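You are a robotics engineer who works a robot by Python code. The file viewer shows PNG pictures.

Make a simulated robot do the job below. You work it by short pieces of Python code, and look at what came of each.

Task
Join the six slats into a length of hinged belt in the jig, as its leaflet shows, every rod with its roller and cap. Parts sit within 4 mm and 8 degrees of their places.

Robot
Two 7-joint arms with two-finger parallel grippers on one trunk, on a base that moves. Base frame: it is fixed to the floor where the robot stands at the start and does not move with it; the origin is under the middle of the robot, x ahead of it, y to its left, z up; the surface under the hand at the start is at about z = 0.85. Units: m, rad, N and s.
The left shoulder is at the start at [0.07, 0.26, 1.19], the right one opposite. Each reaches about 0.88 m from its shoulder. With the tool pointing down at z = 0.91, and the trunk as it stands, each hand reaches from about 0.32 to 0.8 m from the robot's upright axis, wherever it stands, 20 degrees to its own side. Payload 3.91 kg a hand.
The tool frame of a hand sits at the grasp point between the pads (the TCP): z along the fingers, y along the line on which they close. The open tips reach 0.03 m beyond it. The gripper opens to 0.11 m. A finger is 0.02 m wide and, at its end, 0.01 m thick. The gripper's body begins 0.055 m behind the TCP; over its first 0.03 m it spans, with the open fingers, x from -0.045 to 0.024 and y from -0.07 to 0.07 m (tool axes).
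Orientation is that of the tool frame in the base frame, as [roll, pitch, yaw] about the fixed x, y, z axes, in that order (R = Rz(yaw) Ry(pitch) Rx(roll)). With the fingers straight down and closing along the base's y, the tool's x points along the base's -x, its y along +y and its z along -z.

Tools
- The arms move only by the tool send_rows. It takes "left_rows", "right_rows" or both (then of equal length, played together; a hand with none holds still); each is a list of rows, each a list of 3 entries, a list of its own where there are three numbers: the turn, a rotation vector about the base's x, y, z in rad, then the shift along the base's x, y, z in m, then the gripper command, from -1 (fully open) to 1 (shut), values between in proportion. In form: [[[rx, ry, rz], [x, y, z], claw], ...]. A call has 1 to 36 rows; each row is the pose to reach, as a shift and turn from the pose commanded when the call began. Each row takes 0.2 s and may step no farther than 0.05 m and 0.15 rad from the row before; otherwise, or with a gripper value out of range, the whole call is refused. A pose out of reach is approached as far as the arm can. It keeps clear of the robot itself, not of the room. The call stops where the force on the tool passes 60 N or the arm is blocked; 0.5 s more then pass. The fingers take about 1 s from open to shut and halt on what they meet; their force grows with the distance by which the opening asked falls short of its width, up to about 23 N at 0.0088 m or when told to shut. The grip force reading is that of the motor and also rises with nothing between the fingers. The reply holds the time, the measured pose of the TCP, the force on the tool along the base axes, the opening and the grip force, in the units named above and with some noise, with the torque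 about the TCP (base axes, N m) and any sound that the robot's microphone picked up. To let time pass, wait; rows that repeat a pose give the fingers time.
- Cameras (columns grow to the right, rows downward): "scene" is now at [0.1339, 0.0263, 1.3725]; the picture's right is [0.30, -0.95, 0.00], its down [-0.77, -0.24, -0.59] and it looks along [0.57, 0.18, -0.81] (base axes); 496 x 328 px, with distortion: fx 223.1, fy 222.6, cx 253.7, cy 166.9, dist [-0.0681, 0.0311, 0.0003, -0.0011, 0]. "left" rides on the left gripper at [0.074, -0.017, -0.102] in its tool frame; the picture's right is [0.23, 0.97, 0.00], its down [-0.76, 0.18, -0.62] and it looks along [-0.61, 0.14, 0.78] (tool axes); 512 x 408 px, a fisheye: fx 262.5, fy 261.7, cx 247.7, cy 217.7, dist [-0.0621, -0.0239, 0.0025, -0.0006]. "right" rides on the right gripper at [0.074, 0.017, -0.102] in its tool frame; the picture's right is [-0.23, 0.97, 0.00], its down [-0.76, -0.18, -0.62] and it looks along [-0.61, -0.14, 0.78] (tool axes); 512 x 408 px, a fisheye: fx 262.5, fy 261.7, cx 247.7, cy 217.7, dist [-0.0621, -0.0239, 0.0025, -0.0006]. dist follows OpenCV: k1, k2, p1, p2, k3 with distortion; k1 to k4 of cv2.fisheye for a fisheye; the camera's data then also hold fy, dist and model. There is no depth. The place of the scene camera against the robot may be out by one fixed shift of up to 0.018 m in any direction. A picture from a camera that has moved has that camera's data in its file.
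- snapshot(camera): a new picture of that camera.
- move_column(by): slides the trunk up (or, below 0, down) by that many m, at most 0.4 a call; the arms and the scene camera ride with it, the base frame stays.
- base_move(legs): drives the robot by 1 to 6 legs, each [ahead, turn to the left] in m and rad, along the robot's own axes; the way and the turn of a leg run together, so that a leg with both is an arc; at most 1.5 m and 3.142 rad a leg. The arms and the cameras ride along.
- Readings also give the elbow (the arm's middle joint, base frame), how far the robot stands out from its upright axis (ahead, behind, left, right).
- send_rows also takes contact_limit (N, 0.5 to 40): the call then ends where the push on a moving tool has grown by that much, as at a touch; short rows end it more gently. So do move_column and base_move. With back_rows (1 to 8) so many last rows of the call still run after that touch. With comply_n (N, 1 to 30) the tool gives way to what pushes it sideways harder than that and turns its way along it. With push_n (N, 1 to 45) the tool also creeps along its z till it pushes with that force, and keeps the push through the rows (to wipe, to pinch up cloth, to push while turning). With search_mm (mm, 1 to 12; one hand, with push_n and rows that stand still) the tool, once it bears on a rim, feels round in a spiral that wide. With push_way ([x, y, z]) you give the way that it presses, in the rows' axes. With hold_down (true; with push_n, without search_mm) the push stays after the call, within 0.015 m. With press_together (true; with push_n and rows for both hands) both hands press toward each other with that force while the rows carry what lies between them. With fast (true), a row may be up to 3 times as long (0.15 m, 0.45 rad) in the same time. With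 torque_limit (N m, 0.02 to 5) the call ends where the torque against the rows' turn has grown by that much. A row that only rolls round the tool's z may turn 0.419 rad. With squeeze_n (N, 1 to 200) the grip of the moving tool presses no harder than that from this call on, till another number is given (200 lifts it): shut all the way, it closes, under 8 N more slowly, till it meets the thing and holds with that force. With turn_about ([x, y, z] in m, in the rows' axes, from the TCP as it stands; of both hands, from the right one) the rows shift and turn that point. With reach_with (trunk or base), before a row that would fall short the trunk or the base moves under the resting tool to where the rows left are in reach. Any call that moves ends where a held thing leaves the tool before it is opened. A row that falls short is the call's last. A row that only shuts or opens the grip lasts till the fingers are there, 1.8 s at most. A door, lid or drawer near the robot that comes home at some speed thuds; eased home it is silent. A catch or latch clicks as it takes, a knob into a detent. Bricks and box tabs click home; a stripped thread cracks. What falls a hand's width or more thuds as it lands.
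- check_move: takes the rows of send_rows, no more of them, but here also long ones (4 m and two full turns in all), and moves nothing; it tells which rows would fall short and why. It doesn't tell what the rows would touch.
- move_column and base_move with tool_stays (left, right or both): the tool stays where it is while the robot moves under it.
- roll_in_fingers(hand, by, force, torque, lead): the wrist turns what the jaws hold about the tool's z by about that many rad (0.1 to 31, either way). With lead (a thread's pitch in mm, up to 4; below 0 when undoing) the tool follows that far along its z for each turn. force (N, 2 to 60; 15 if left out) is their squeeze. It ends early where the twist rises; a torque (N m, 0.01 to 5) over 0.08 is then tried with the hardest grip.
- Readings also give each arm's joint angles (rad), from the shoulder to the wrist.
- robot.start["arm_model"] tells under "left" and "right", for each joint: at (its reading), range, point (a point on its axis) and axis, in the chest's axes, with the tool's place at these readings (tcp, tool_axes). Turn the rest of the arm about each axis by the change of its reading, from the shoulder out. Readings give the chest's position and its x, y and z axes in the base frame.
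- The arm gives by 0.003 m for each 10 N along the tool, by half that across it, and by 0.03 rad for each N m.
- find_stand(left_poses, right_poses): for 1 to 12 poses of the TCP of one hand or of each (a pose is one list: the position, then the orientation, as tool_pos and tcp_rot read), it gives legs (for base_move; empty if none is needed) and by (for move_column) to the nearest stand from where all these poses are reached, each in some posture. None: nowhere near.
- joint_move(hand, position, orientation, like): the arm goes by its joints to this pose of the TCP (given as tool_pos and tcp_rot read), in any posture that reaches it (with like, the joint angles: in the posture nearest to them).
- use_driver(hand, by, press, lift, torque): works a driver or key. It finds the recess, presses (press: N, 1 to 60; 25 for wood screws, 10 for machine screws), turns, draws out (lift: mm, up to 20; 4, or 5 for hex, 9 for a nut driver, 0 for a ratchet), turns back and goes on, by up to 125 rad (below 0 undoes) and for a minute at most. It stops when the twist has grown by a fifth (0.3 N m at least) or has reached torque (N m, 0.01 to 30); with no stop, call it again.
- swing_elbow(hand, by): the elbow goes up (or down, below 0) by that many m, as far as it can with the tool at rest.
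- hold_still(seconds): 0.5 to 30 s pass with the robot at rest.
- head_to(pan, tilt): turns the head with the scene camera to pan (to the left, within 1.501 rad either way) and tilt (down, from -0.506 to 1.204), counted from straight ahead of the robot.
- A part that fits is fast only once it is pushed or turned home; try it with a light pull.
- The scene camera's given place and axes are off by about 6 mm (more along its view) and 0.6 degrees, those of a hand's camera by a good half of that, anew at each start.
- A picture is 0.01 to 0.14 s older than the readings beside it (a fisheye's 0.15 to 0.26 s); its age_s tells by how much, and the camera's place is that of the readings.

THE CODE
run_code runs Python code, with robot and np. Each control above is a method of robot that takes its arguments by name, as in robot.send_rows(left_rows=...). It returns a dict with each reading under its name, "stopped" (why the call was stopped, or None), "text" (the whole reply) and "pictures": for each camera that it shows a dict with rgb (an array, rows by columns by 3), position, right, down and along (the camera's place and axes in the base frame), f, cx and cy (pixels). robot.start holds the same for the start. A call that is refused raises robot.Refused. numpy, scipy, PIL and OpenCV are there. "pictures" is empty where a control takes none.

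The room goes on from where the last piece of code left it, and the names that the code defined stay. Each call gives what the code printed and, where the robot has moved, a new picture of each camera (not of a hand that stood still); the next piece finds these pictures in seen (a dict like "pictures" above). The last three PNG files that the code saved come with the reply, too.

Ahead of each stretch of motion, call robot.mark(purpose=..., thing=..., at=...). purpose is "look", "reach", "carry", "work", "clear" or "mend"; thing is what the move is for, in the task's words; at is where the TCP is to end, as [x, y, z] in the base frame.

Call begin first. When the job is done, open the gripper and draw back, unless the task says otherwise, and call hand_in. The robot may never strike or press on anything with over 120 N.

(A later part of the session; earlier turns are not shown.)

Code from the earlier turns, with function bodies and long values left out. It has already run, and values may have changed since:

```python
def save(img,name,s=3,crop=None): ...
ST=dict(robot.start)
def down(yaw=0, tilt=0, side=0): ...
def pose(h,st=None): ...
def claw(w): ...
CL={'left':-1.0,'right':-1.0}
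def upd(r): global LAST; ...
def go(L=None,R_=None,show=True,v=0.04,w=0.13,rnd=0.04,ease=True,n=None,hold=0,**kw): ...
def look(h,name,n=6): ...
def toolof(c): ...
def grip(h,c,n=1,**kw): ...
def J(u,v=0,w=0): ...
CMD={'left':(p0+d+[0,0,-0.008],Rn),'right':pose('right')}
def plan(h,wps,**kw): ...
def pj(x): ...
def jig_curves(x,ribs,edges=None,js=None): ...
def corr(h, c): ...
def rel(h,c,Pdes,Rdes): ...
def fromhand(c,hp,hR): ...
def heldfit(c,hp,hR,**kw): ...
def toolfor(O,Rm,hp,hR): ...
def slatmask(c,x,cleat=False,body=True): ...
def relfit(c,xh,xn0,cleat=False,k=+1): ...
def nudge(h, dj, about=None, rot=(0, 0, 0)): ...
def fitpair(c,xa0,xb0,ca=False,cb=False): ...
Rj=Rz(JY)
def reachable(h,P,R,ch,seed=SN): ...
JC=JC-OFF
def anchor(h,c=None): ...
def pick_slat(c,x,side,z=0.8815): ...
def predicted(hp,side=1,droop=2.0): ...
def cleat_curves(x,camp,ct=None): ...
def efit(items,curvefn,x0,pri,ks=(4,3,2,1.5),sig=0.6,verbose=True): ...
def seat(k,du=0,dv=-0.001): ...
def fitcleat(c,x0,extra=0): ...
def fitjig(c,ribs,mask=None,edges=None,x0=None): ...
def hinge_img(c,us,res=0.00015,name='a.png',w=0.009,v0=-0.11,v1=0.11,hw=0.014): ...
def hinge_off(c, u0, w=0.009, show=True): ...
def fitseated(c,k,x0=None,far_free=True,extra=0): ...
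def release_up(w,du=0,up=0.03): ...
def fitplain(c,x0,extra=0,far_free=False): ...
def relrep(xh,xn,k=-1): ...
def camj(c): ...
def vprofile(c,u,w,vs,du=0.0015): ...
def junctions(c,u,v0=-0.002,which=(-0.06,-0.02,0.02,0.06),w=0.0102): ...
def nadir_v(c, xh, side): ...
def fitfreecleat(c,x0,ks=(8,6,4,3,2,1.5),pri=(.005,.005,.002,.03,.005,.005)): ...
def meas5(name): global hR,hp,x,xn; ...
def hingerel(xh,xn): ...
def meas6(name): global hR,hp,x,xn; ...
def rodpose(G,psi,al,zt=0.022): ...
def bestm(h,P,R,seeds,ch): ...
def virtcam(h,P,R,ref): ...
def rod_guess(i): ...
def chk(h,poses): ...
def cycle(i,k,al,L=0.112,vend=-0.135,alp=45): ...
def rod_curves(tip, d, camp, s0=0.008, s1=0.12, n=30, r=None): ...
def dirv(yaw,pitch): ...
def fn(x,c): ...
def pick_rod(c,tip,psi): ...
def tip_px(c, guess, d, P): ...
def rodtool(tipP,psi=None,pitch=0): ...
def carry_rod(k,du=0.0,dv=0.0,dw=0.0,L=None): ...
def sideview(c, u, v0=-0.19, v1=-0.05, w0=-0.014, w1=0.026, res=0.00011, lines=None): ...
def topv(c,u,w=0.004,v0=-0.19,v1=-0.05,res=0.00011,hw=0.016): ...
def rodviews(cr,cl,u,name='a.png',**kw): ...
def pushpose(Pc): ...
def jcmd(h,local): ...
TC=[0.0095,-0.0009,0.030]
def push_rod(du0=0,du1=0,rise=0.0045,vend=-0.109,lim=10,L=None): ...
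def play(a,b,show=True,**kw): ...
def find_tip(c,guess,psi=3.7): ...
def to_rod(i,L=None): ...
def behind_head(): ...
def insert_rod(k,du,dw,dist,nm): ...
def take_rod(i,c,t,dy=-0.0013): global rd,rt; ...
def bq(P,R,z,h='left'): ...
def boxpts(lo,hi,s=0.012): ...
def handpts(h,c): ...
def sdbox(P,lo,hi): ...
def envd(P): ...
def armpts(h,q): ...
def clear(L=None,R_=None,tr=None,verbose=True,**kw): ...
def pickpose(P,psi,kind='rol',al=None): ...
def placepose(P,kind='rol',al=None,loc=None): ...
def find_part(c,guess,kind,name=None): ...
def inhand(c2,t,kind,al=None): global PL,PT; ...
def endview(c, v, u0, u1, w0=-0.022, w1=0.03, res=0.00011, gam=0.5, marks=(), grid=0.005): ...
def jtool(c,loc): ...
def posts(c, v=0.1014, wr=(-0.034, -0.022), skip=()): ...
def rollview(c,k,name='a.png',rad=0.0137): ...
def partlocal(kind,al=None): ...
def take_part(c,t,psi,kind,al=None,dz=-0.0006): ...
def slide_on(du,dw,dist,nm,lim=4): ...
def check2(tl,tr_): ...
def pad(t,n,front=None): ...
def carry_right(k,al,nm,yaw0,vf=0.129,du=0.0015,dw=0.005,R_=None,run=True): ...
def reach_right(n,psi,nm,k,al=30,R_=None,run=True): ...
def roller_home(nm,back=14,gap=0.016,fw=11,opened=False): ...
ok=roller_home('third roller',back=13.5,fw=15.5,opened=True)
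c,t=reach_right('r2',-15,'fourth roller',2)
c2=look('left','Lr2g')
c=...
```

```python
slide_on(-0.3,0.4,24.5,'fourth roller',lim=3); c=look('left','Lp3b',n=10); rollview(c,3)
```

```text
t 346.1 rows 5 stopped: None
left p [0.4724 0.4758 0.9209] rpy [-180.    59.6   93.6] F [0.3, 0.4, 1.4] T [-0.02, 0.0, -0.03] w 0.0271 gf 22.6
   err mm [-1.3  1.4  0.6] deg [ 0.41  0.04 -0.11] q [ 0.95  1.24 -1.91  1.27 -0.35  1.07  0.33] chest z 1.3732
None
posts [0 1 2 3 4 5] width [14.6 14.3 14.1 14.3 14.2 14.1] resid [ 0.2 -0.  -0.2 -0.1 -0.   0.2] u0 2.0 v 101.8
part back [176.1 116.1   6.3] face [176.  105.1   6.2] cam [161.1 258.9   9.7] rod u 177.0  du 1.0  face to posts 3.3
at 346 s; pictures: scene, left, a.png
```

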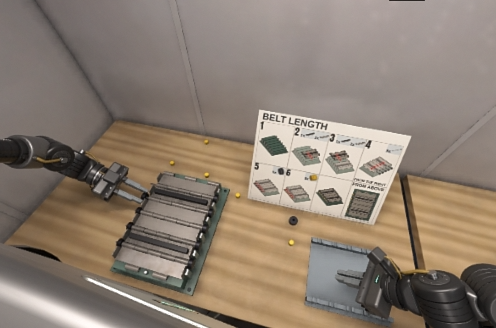

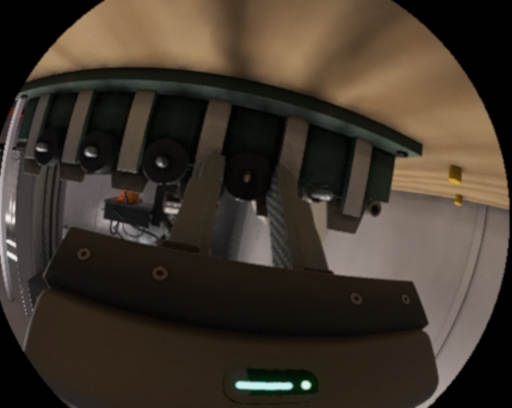

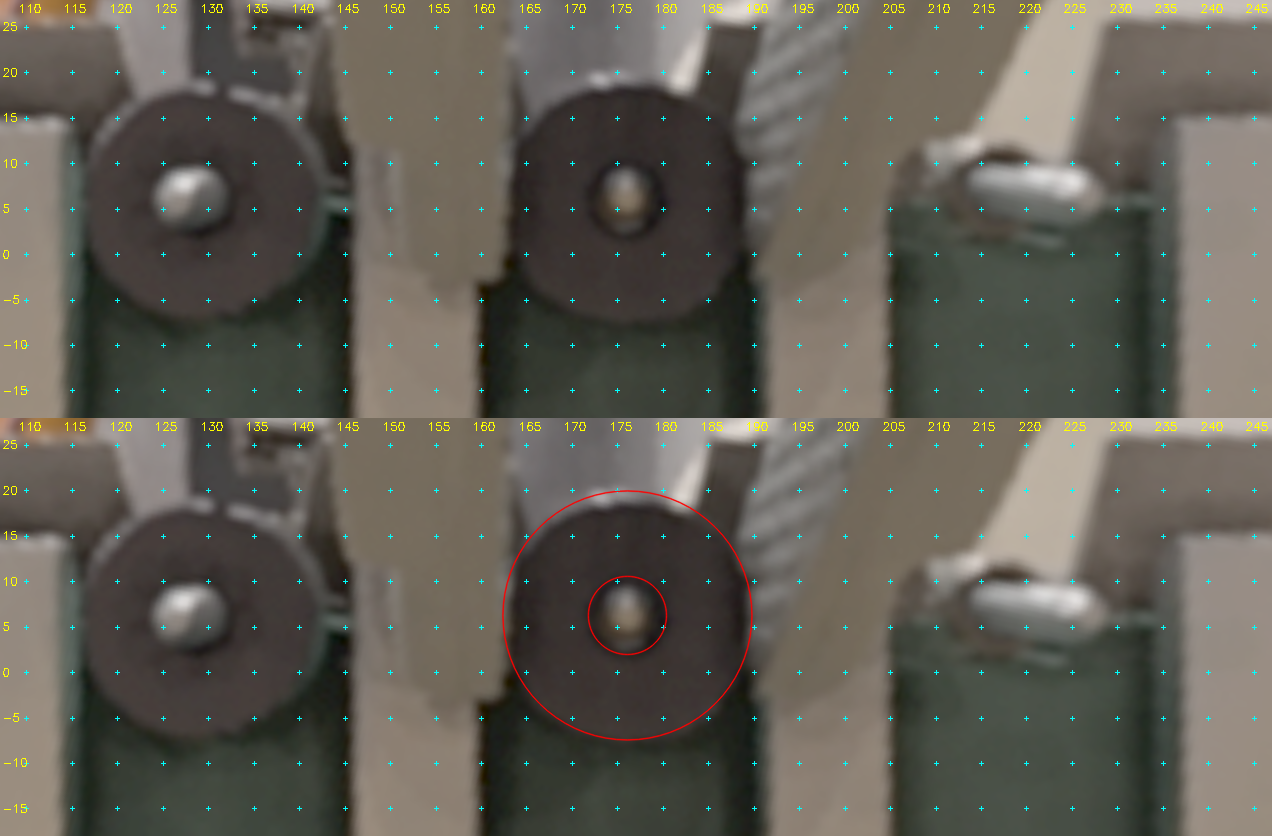

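```python
ok=roller_home('fourth roller',back=13,fw=15.5); c=look('left','Lp3c',n=6); rollview(c,3,'c.png')
if ok and LAST['stopped']: c,t=reach_right('r3',-15,'fifth roller',3)
```

```text
t 347.1 stopped None
left p [0.4725 0.476  0.9207] rpy [-180.    59.8   93.7] F [0.6, -0.1, -0.1] T [-0.02, 0.02, -0.01] w 0.036 gf 0.1
t 348.3 rows 4 stopped: None
left p [0.4716 0.4903 0.921 ] rpy [-180.    59.7   93.5] F [-0.1, -0.9, -1.0] T [0.05, 0.02, 0.01] w 0.0161 gf 0.0
   err mm [0.  1.5 0.1] deg [ 0.3   0.04 -0.22] q [ 0.96  1.24 -1.92  1.23 -0.36  1.12  0.3 ] chest z 1.3732
t 349.9 rows 4 stopped: stopped in row 4 (left hand): the force on the tool changed by as much as was asked; the commanded pose now li
left p [0.4721 0.4768 0.9187] rpy [-180.    59.7   93.5] F [0.1, 0.0, -0.7] T [0.0, 0.01, 0.01] w 0.0161 gf 0.0
   err mm [-0.5  3.5 -2.2] deg [ 0.3   0.04 -0.22] q [ 0.94  1.24 -1.9   1.27 -0.35  1.08  0.32] chest z 1.3732
stopped in row 4 (left hand): the force on the tool changed by as much as was asked; the commanded pose now lies on the row's line, as far along as the tool got
posts [0 1 2 3 4 5] width [14.5 14.2 14.2 14.4 14.2 14.2] resid [ 0.4 -0.1 -0.3 -0.3 -0.1  0.4] u0 1.8 v 102.4
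part back [175.  118.    5.6] face [175.  107.    5.5] cam [159.6 260.7   8.7] rod u 176.8  du 1.8  face to posts 4.6
24 rows; tight: left finger-jig -2@0
  left q end [ 1.21 -0.02 -1.97  1.72 -1.16 -0.93 -0.14] min margin [1.39 0.32 0.35 0.16 0.18 0.9  2.38] max step 0.20
every row is in reach
t 356.2 rows 26 stopped: None
left p [ 0.554  -0.0168  0.9116] rpy [-179.9  -30.4  -15. ] F [-0.6, 0.3, 0.1] T [0.01, 0.01, 0.0] w 0.0435 gf 0.1
   err mm [-1.1 -1.7  0.4] deg [ 0.03 -0.39  0.12] q [ 1.35 -0.12 -2.17  1.75 -1.06 -0.85  0.03] chest z 1.3697
[ 0.5646 -0.0188  0.86  ]
at 356 s; pictures: scene, left, c.png, b.png
```

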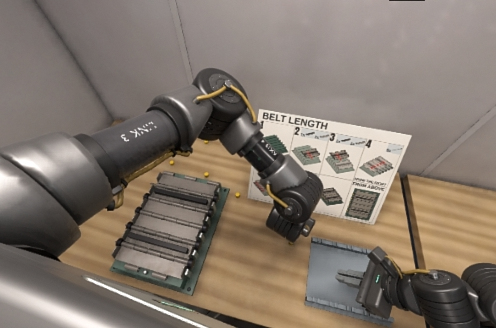

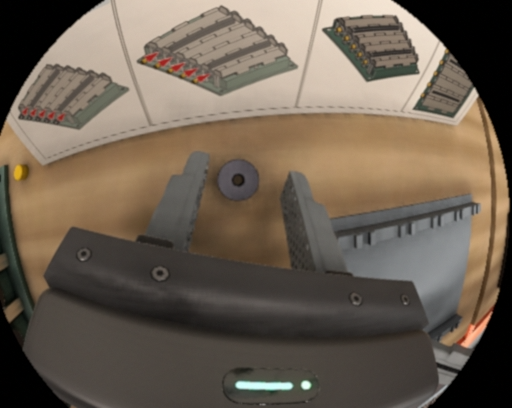

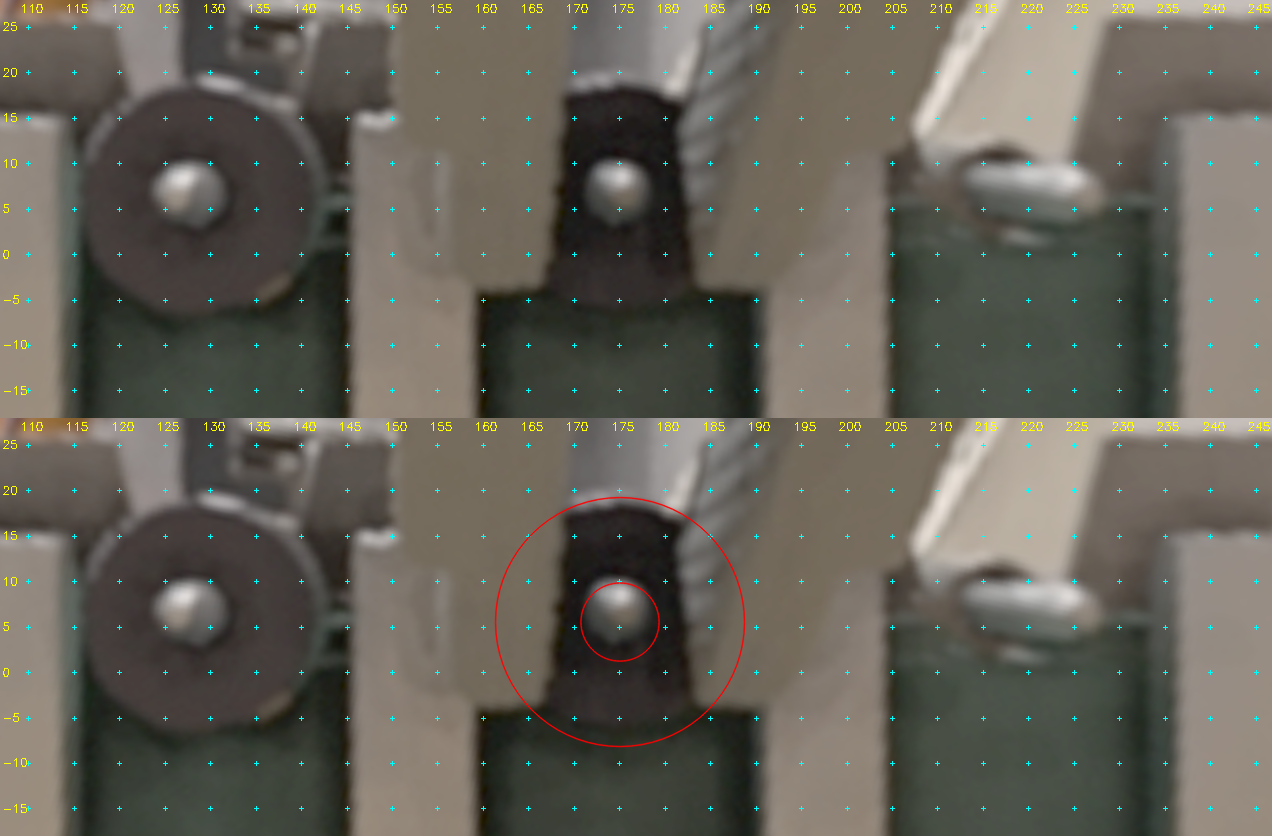

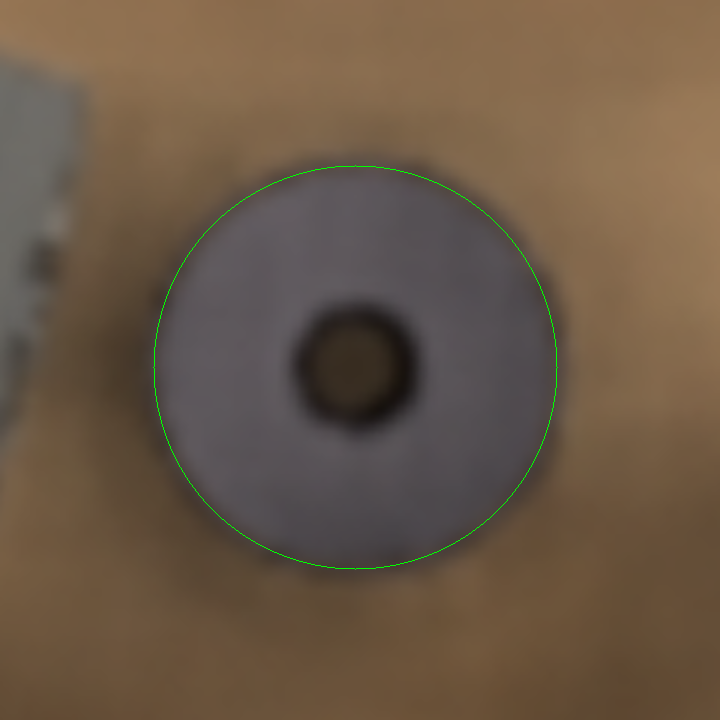

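```python
take_part(c,t,-15,'rol',30,dz=0.0008); c2=look('left','Lr3g'); inhand(c2,t,'rol',30)
if 0.0255<ST['left_grip_width']<0.028:
    if carry_right(4,30,'fifth roller, to the fifth rod',165,du=0.0025,dw=0.0058): c=look('left','Lp4a',n=10); rollview(c,4)
```

```text
t 357.3 rows 4 stopped: None
left p [ 0.5569 -0.0147  0.8831] rpy [-179.8  -30.4  -14.8] F [0.2, -0.1, 0.1] T [0.0, -0.01, 0.02] w 0.0378 gf 0.0
   err mm [ 1.2 -2.   1.1] deg [ 0.08 -0.4   0.26] q [ 1.3  -0.11 -2.21  1.68 -0.95 -0.86 -0.08] chest z 1.3697
t 357.9 stopped None
left p [ 0.5571 -0.0147  0.8831] rpy [-179.8  -30.4  -14.8] F [0.4, -0.1, 0.6] T [0.0, -0.02, 0.0] w 0.0271 gf 23.1
part face in tool [-11.2   1.5  34.4]
25 rows; tight: left finger-table 15@0, left finger-jig 8@24, left finger-leaflet 30@0, left cam-table 22@24
  left q end [ 0.94  1.04 -1.76  0.84 -0.85  1.27 -0.06] min margin [1.38 0.36 0.39 0.21 0.16 0.7  2.47] max step 0.28
every row is in reach
t 363.7 rows 28 stopped: None
left p [0.523  0.5037 0.9165] rpy [-179.9   59.4   93.9] F [-0.3, -0.1, 0.2] T [0.01, -0.04, -0.03] w 0.027 gf 22.9
   err mm [ 0.9 -0.5  2.4] deg [0.58 0.11 0.02] q [ 0.97  1.08 -1.88  0.93 -0.52  1.25  0.21] chest z 1.3758
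posts [1 2 3 4 5] width [14.6 14.3 14.2 14.5 14.5] resid [ 0.1 -0.1 -0.1  0.   0.1] u0 2.2 v 102.6
part back [228.5 139.4   7.3] face [228.5 128.4   7.2] cam [213.1 284.3   5.7] rod u 227.2  du -1.3  face to posts 25.8
at 364 s; pictures: scene, left, a.png
```

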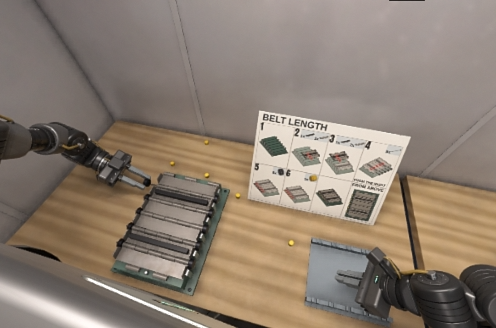

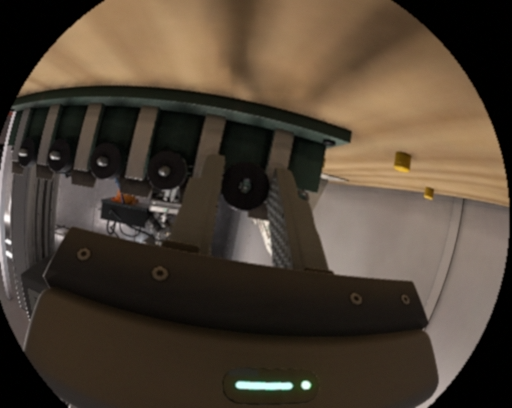

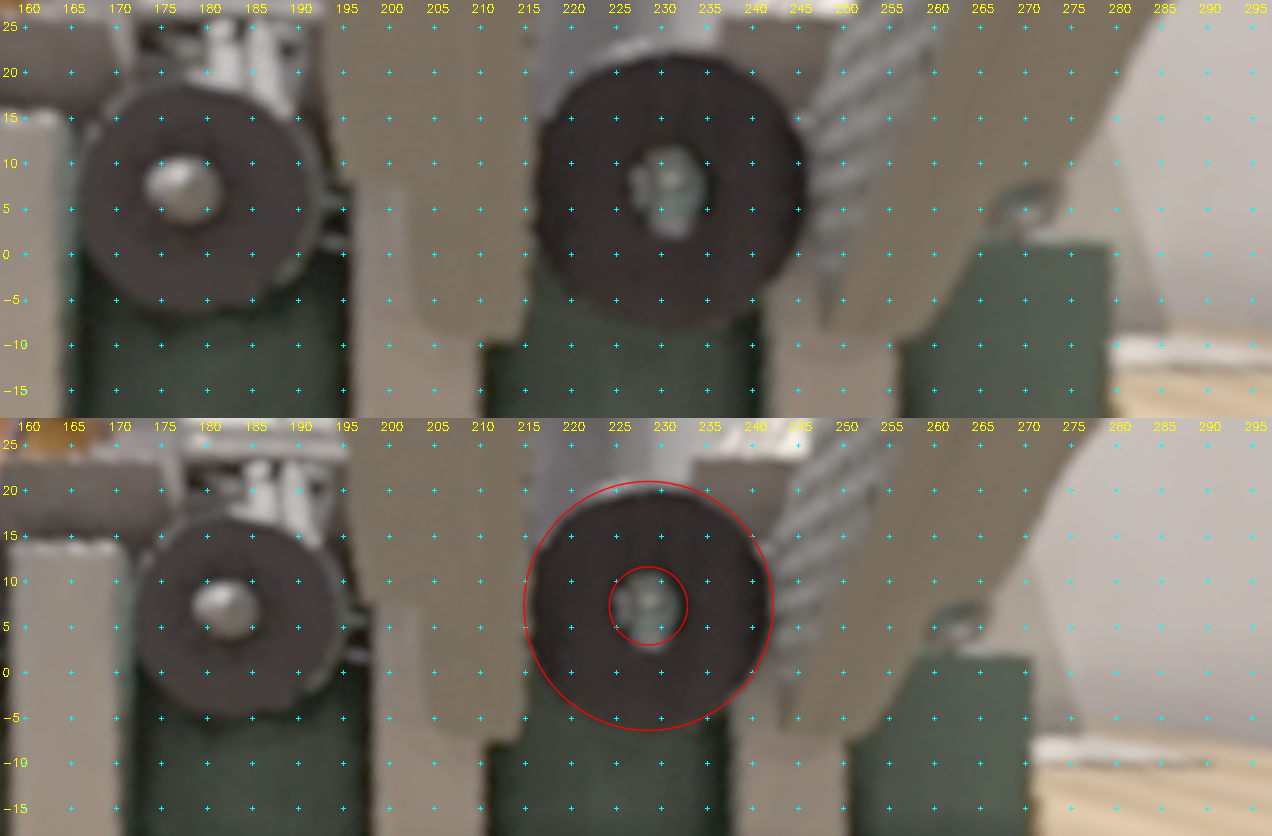

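```python
P,R=nudge('left',(-2.4,-4,0.3)); go(L=[(P,R)],v=0.005,hold=2); c=look('left','Lp4b',n=10); rollview(c,4)
```

```text
t 364.8 rows 5 stopped: None
left p [0.5196 0.4994 0.9144] rpy [-179.8   59.5   93.7] F [-0.3, -0.6, -0.6] T [0.04, -0.03, -0.03] w 0.027 gf 22.5
   err mm [-0.3 -0.6  0. ] deg [ 0.52  0.14 -0.14] q [ 0.96  1.09 -1.87  0.96 -0.52  1.23  0.21] chest z 1.3758
posts [1 2 3 4 5] width [14.6 14.4 14.3 14.6 14.7] resid [ 0.2 -0.1 -0.2 -0.   0.1] u0 1.7 v 103.5
part back [225.5 136.3   7.4] face [225.5 125.3   7.3] cam [209.9 281.2   6. ] rod u 226.7  du 1.1  face to posts 21.8
at 365 s; pictures: scene, left, a.png
```

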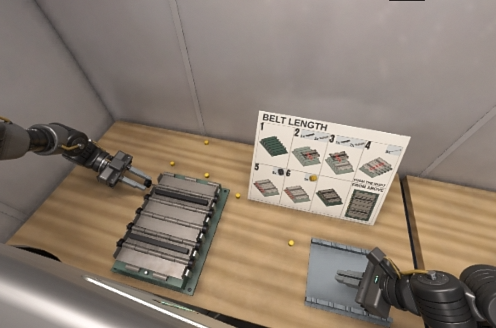

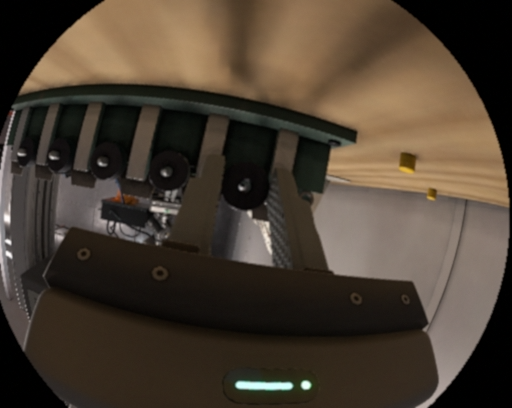

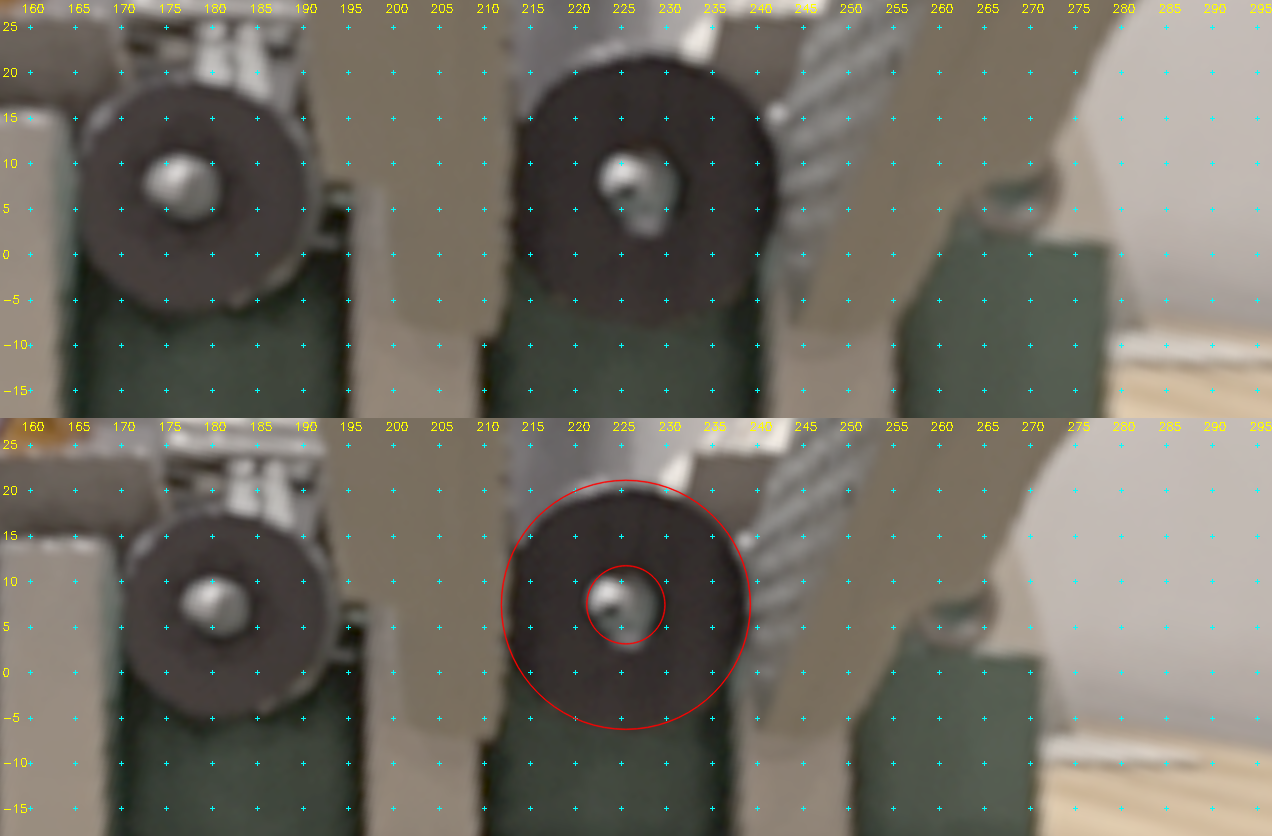

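```python
slide_on(0,0.4,20.5,'fifth roller',lim=3); c=look('left','Lp4c',n=10); rollview(c,4)
fp=jtool(c,PL)[1]-posts(c)[1]
if not LAST['stopped'] and fp<0.0045:
    ok=roller_home('fifth roller',back=12.5,fw=14.5); c=look('left','Lp4d',n=10); rollview(c,4,'b.png')
```

```text
t 366.2 rows 5 stopped: None
left p [0.5221 0.4785 0.9159] rpy [179.9  59.8  93.7] F [0.3, 0.4, -0.2] T [0.0, 0.03, -0.02] w 0.027 gf 22.4
   err mm [ 0.8 -1.   1.1] deg [ 0.19 -0.03  0.06] q [ 0.94  1.11 -1.81  1.05 -0.53  1.16  0.23] chest z 1.3758
None
posts [1 2 3 4 5] width [14.6 14.3 14.3 14.4 14.3] resid [ 0.2 -0.1 -0.2 -0.1  0.2] u0 2.0 v 103.3
part back [225.8 115.3   8.7] face [225.8 104.3   8.7] cam [210.3 260.1   6.1] rod u 227.0  du 1.2  face to posts 1.0
posts [1 2 3 4 5] width [14.6 14.3 14.3 14.4 14.3] resid [ 0.2 -0.1 -0.2 -0.1  0.2] u0 2.0 v 103.3
t 367.5 stopped None
left p [0.5224 0.4788 0.9159] rpy [179.9  59.8  93.7] F [-0.2, -0.5, 0.3] T [-0.01, -0.02, -0.01] w 0.0362 gf 0.1
t 369.1 rows 4 stopped: None
left p [0.5215 0.4914 0.9177] rpy [-180.    59.9   93.6] F [0.0, 0.0, 1.1] T [-0.01, 0.03, 0.01] w 0.016 gf 0.1
   err mm [0.2 0.4 1.8] deg [ 0.07  0.02 -0.11] q [ 0.96  1.1  -1.85  0.99 -0.53  1.21  0.21] chest z 1.3758
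t 370.7 rows 4 stopped: stopped in row 4 (left hand): the force on the tool changed by as much as was asked; the commanded pose now li
left p [0.5225 0.481  0.9161] rpy [-179.9   59.9   93.7] F [0.5, -0.3, -0.4] T [-0.04, 0.01, -0.02] w 0.016 gf 0.0
   err mm [0.3 4.5 0.2] deg [ 0.12  0.05 -0.1 ] q [ 0.94  1.11 -1.81  1.04 -0.53  1.17  0.22] chest z 1.3758
stopped in row 4 (left hand): the force on the tool changed by as much as was asked; the commanded pose now lies on the row's line, as far along as the tool got
posts [1 2 3 4 5] width [14.7 14.4 14.3 14.5 14.4] resid [ 0.1 -0.1 -0.2 -0.   0.1] u0 2.1 v 103.6
part back [225.7 117.3   7.4] face [225.7 106.3   7.4] cam [210.4 262.1   4.7] rod u 227.1  du 1.3  face to posts 2.7
at 371 s; pictures: scene, left, a.png, b.png
```

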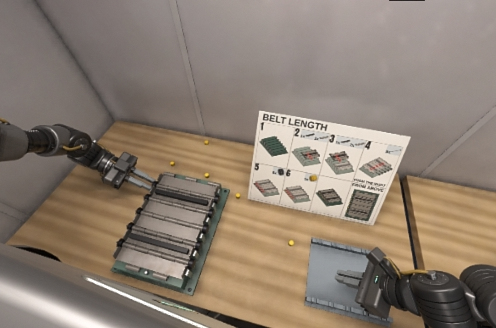

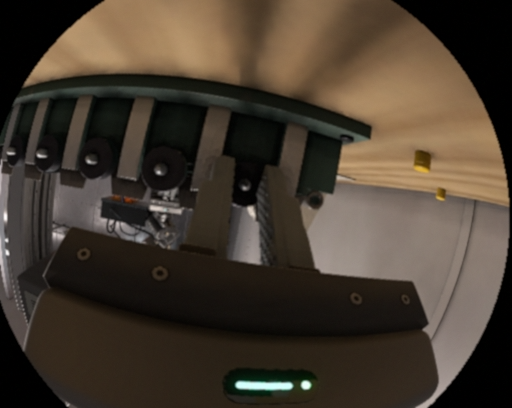

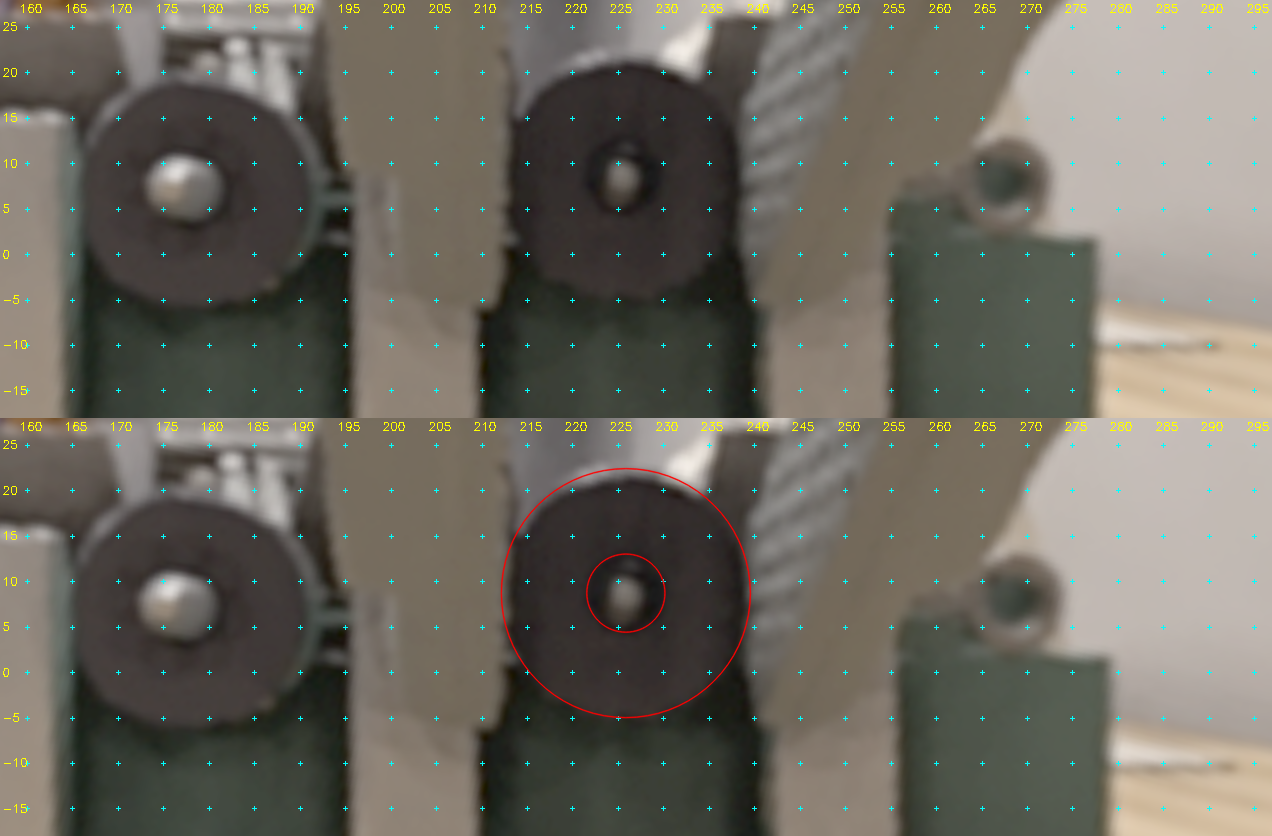

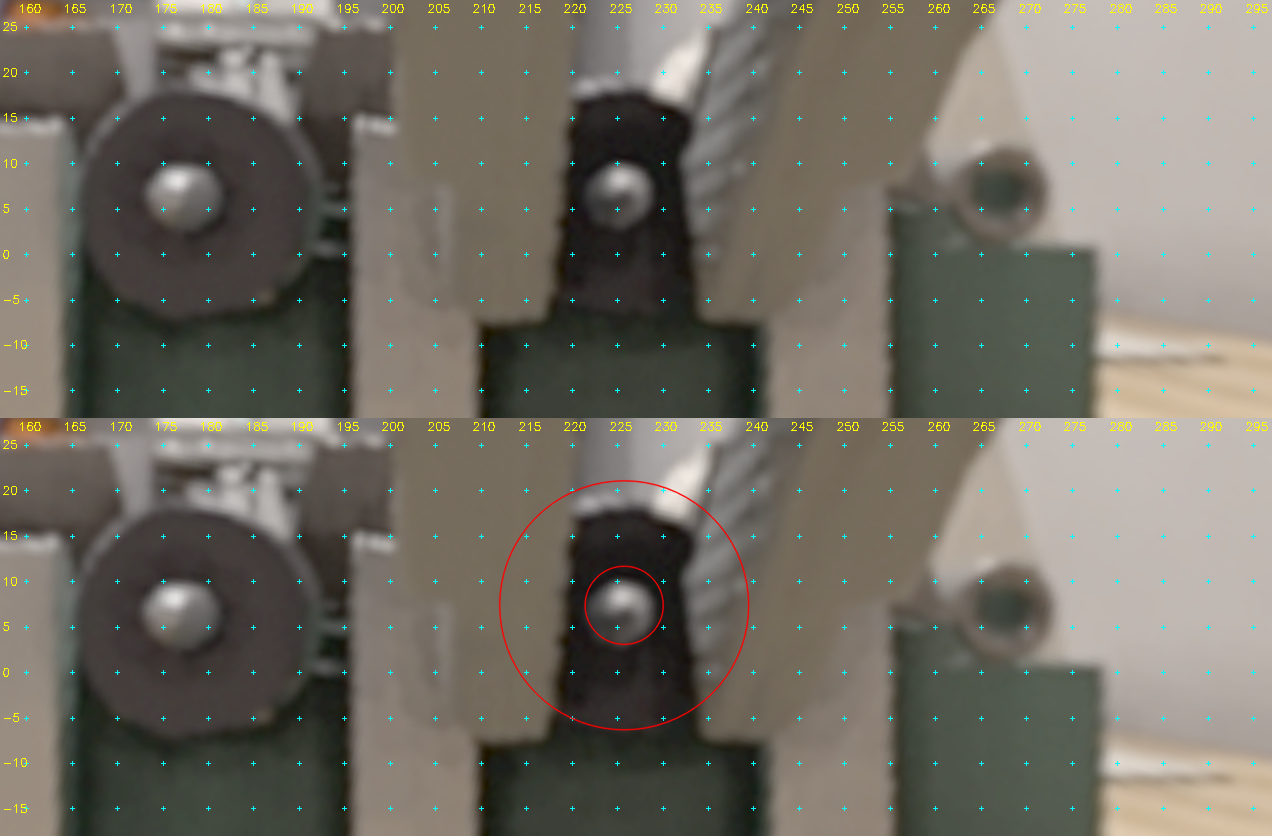

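```python
c,t=reach_right('c1',-30,'first cap',4)
```

```text
26 rows; tight: left finger-jig -5@0, left cam-table 29@0
  left q end [ 1.15 -0.   -2.    1.91 -1.15 -1.05 -0.28] min margin [1.44 0.29 0.39 0.22 0.22 0.8  2.67] max step 0.23
every row is in reach
t 376.7 rows 28 stopped: None
left p [ 0.483  -0.0252  0.9133] rpy [-179.9  -30.4  -30. ] F [-0.3, -0.3, -0.4] T [0.01, 0.0, -0.01] w 0.0309 gf 0.1
   err mm [-1.4 -3.8  0.1] deg [-0.11 -0.36  0.08] q [ 1.28 -0.1  -2.17  1.92 -1.04 -0.99 -0.14] chest z 1.375
[ 0.4914 -0.027   0.863 ]
at 377 s; pictures: scene, left, b.png
```

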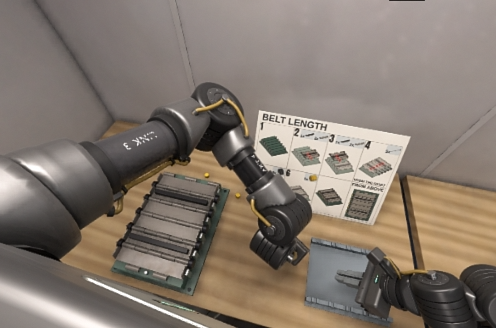

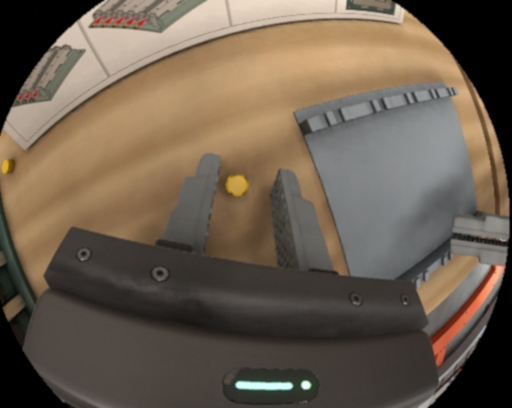

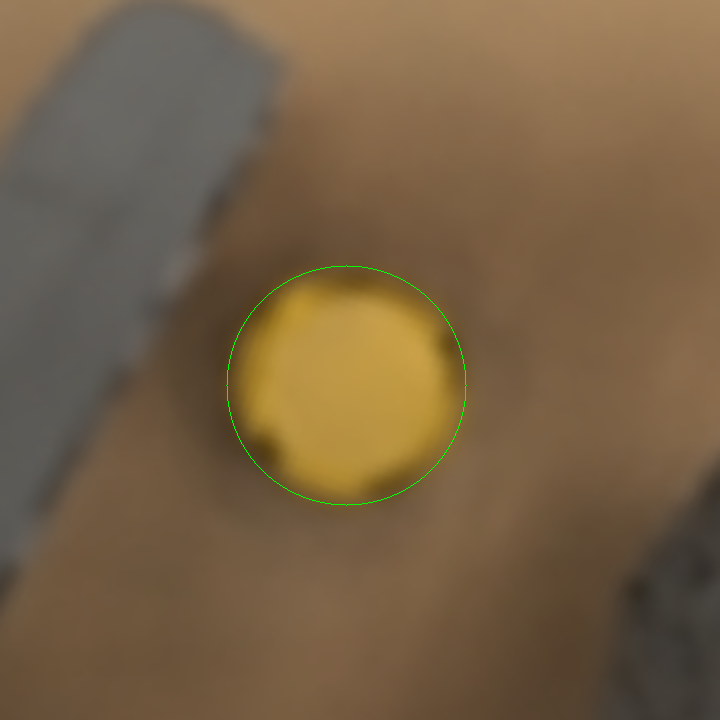

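```python
def take_part(c,t,psi,kind,al=None,dz=0.0,wd=0.028):
    P,R=pickpose(t,psi,kind,al); pt=toolof(c)[0]
    P=P+np.r_[0.55*(CMD['left'][0]-pt)[:2],dz]
    go(L=[(P+[0,0,0.014],R),(P,R,claw(wd))],v=0.012,rnd=0.006); grip('left',1.0)
take_part(c,t,-30,'cap',30,dz=-0.0005); c2=look('left','Lc1g'); inhand(c2,t,'cap',30); print(partlocal('cap',30)[0]*1000); save(c2['rgb'],'a.png',6,(190,130,310,230)); find_part(c2,t,'cap','b.png')
```

```text
t 378.2 rows 5 stopped: None
left p [ 0.4835 -0.0183  0.8827] rpy [-179.8  -30.4  -30. ] F [0.0, 1.4, 0.7] T [0.0, 0.0, 0.02] w 0.0282 gf 0.1
   err mm [ 0.8  0.4 -0. ] deg [-0.03 -0.41  0.14] q [ 1.21 -0.06 -2.2   1.86 -0.9  -1.03 -0.32] chest z 1.3746
t 379.0 stopped None
left p [ 0.4834 -0.0187  0.8827] rpy [-179.8  -30.4  -30. ] F [0.1, -1.1, 0.8] T [-0.02, -0.01, -0.02] w 0.0138 gf 23.6
part face in tool [-7.   1.1 35. ]
[-7.7859  1.3    35.0311]
at 379 s; pictures: scene, left, a.png, b.png
```

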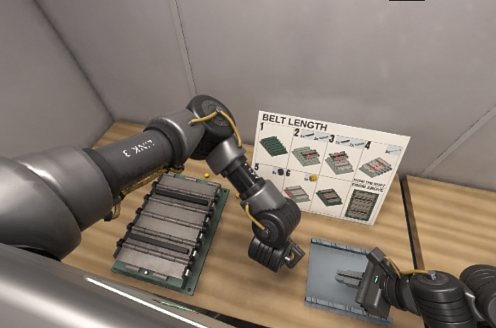

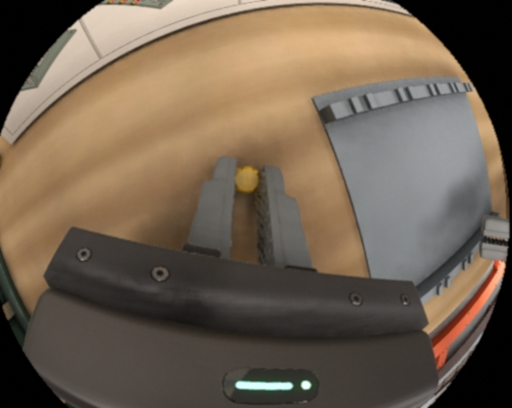

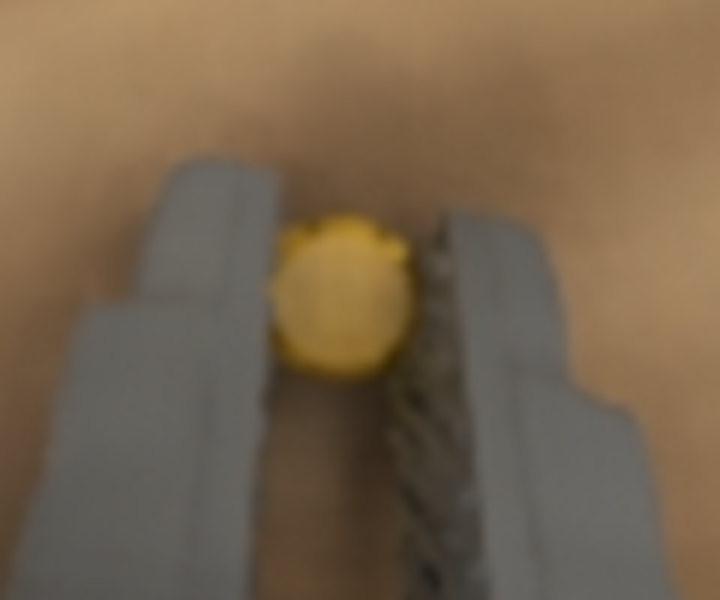

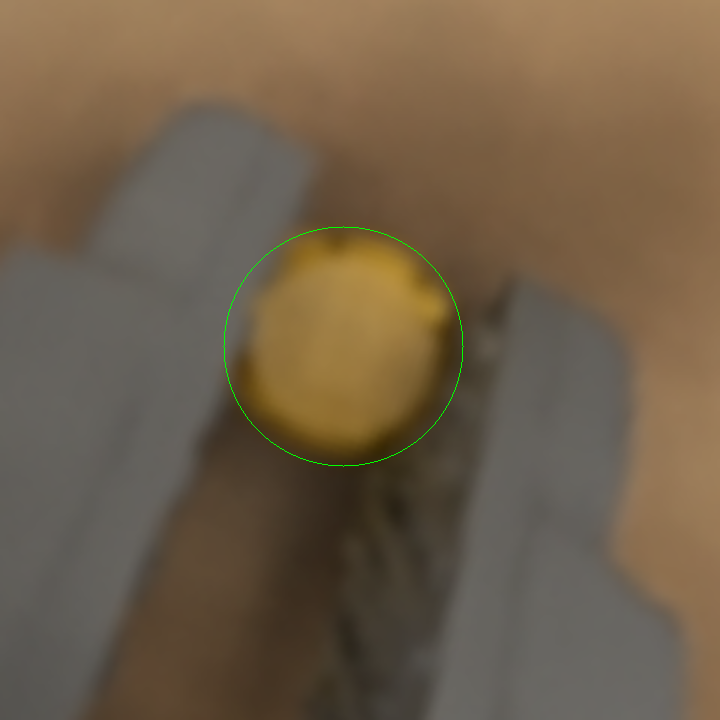

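```python
def back_wps(k,v=-0.1185): u=0.025+0.05*k; return [pushpose(J(u,-0.17,0.018)),pushpose(J(u,-0.135,0.003)),pushpose(J(u,v,0.001))]
carry_right(0,30,'first cap, to the first rod',150,vf=0.128,du=0.002,dw=0.0055,R_=back_wps(0),run=False)
```

```text
26 rows; tight: left ik -35@10, left finger-table 16@0, left finger-jig 5@25, left cam-table 25@25, right finger-jig 1@25
  left q end [ 0.39  1.45 -1.58  1.48 -0.26  1.01  0.14] min margin [1.26 0.28 0.04 0.04 0.14 0.94 2.13] max step 0.33
  right q end [ 0.63  0.05 -1.61  1.79 -0.6  -0.73 -2.25] min margin [1.74 0.45 0.85 0.19 0.67 1.22 0.74] max step 0.08
left hand would fall short: row 10, 11, 12, 13, 14, 15, 16, 17, 18, 19, 20, 21, 22, 23, 24, 25, 26 (row 10: joint 4, 6 at its end (1 is at the shoulder); short by 0.04 m and 0.105 rad; another posture of the arm reaches the last pose; with reach_with the robot looks for a place from which the rows are in reach)
at 379 s; pictures: scene
```

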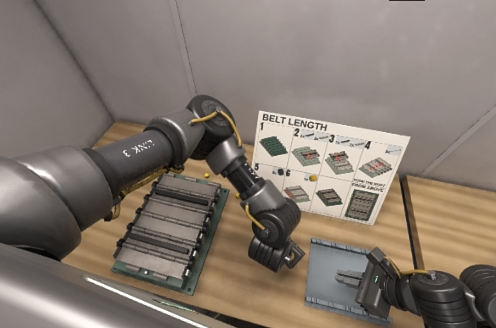

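```python
def carry_right(k,al,nm,yaw0,vf=0.129,du=0.0015,dw=0.005,R_=None,run=True,um=0.17,ul=None,first=None):
    u=0.025+0.05*k; Pp,Rp=placepose(J(u+du,vf,dw),al=al,loc=PL); p,R=CMD['left']; ul=max(u,0.10) if ul is None else ul
    wl=[(p+(np.array([0,0,0.075]) if first is None else first),R),(J(um,-0.06,0.092),down(0.65*yaw0+0.35*273.7,-12)),(J(ul,0.135,0.082),down(260,32)),(Pp+Rj@[0,0.028,0.018],Rp),(Pp,Rp)]
    tl=plan('left',wl,rnd=0.025,w=0.14); tr_=None
    if R_:
        tr_=plan('right',R_,rnd=0.02,v=0.03); tr_=pad(tr_,len(tl),(*CMD['right'],CL['right']))
    clear(tr=(tl,tr_))
    if check2(tl,tr_) and run:
        robot.mark(purpose='carry',thing=nm,at=Pp.tolist())
        play(tl+[tl[-1]]*3,tr_ and tr_+[tr_[-1]]*3); return True
if carry_right(0,30,'first cap, to the first rod',150,vf=0.128,du=0.002,dw=0.0055,R_=back_wps(0),um=0.18,ul=0.11):
    c=look('left','Lk0a',n=10); rollview(c,0,rad=0.0073); print('right fingertip',(Rj.T@(pose('right')[0]+pose('right')[1]@TC-JC)*1000).round(1))
```

```text
26 rows; tight: left finger-table 16@0, left finger-jig 5@25, left cam-table 25@25, right finger-jig 1@25
  left q end [ 0.37  1.45 -1.55  1.48 -0.27  1.01  0.14] min margin [1.43 0.32 0.34 0.15 0.15 0.94 2.56] max step 0.26
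  right q end [ 0.63  0.05 -1.61  1.79 -0.6  -0.73 -2.25] min margin [1.74 0.45 0.85 0.19 0.67 1.22 0.74] max step 0.08
every row is in reach
t 384.9 rows 29 stopped: None
left p [0.3207 0.489  0.9181] rpy [-179.9   59.8   93.8] F [0.2, -0.1, 0.4] T [-0.01, -0.01, 0.01] w 0.0138 gf 22.7
   err mm [-1.8  0.3  0.4] deg [ 0.24  0.09 -0.04] q [ 0.85  1.44 -2.15  1.5  -0.05  1.01  0.26] chest z 1.3748
right p [0.34   0.1776 0.9101] rpy [179.9 -45.   94. ] F [0.0, -0.4, -0.6] T [-0.01, -0.01, 0.0] w 0.0034 gf 0.0
   err mm [-2.4 -3.4 -6.2] deg [ 0.04 -0.06  0.2 ] q [ 0.76  0.04 -1.8   1.8  -0.46 -0.68 -2.15] chest z 1.3748
posts [0 1 2 3 4] width [14.3 14.3 14.1 14.2 14.6] resid [ 0.1 -0.1 -0.1 -0.   0.1] u0 1.0 v 102.0
part back [ 25.1 141.1   6.1] face [ 25.1 127.1   6. ] cam [ 10.1 281.4   7.6] rod u 26.0  du 0.9  face to posts 25.1
right fingertip [  22.3 -121.8   -5.2]
at 385 s; pictures: scene, right, left, a.png
```

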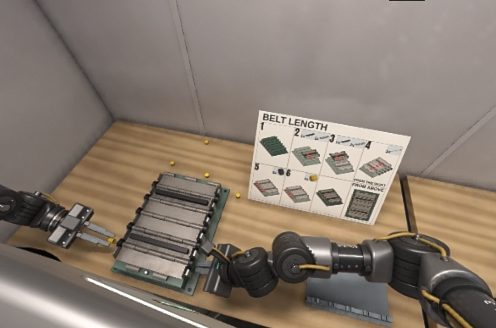

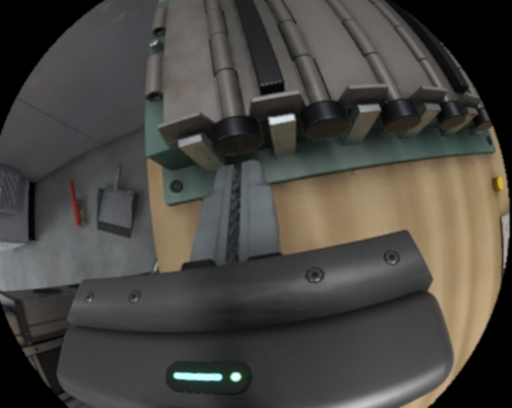

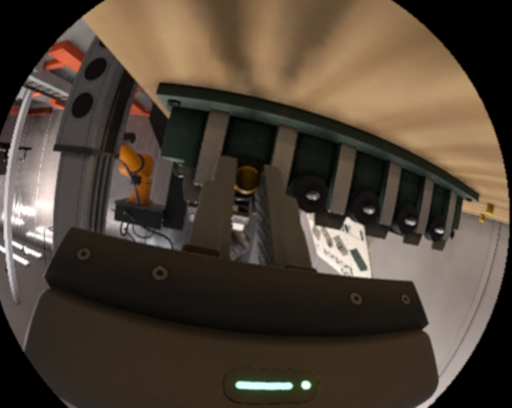

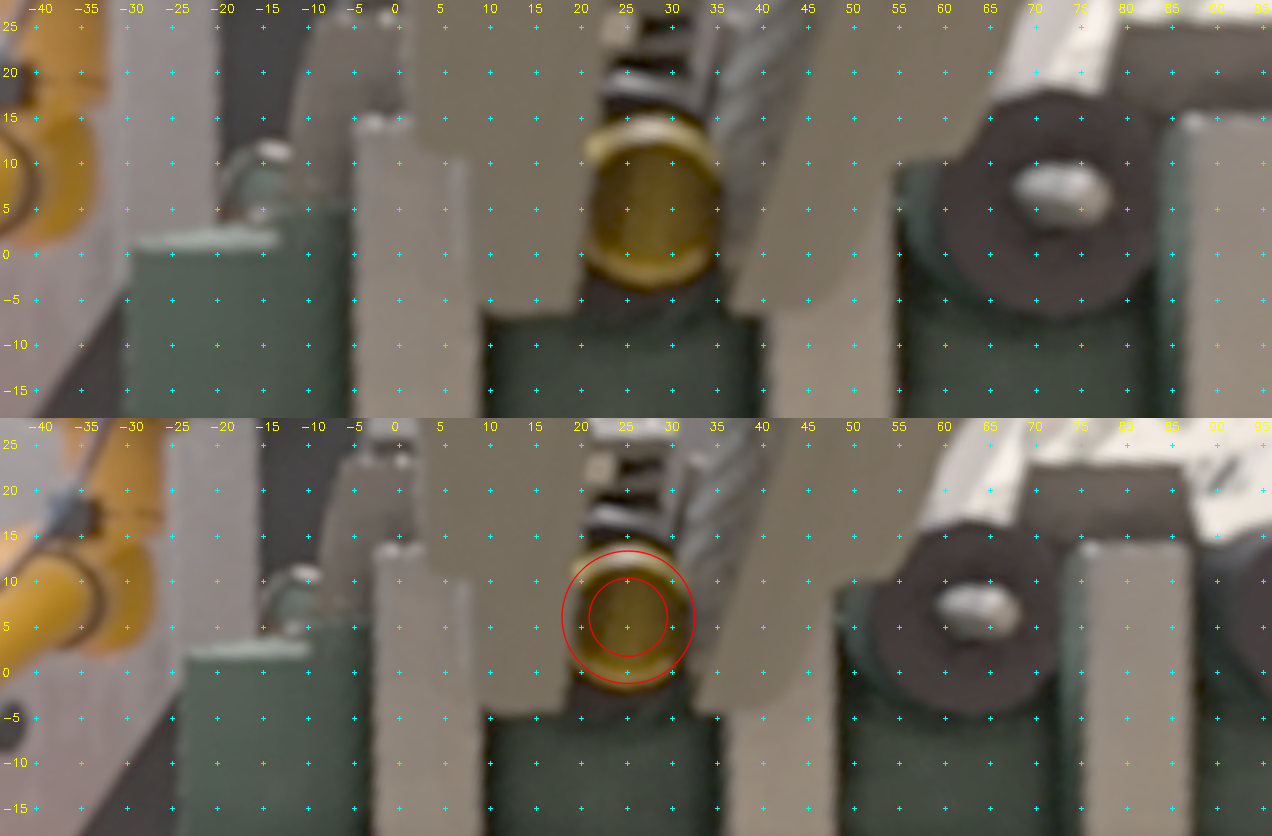

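```python
def tipR(): return (Rj.T@(pose('right')[0]+pose('right')[1]@TC-JC)*1000).round(1)
def brace(k,pre=4.0,v0=-115.5):
    t=tipR(); d=np.array([25+50*k,v0-1.0,2.0])-t
    P1,R=nudge('right',(0.7*d[0],0.8*d[1],0.7*d[2])); P2,_=nudge('right',(0.7*d[0],d[1]+1+pre,0.7*d[2]-0.3*pre))
    robot.mark(purpose='work',thing='head of rod %d, held against the cap'%(k+1),at=P2.tolist())
    go(R_=[(P1,R),(P2,R)],v=0.005,rnd=0.002,hold=2); print('fingertip',tipR())
brace(0); c=look('left','Lk0b',n=8); rollview(c,0,rad=0.0073)
```

```text
t 386.4 rows 7 stopped: None
right p [0.3426 0.1836 0.916 ] rpy [179.8 -44.7  94.1] F [-0.4, -12.8, 2.2] T [-0.13, -0.01, 0.02] w 0.0034 gf 0.1
   err mm [-1.  -7.8 -4.1] deg [-0.3  -0.17  0.23] q [ 0.77  0.01 -1.78  1.79 -0.49 -0.69 -2.12] chest z 1.3744
fingertip [  25.3 -116.     0.6]
posts [0 1 2 3] width [14.4 14.3 14.1 14.2] resid [ 0.1 -0.1 -0.   0. ] u0 0.5 v 101.7
part back [ 24.7 139.7   6.4] face [ 24.7 125.7   6.3] cam [ 10.  280.    8.4] rod u 25.5  du 0.8  face to posts 24.0
at 386 s; pictures: scene, right, a.png
```

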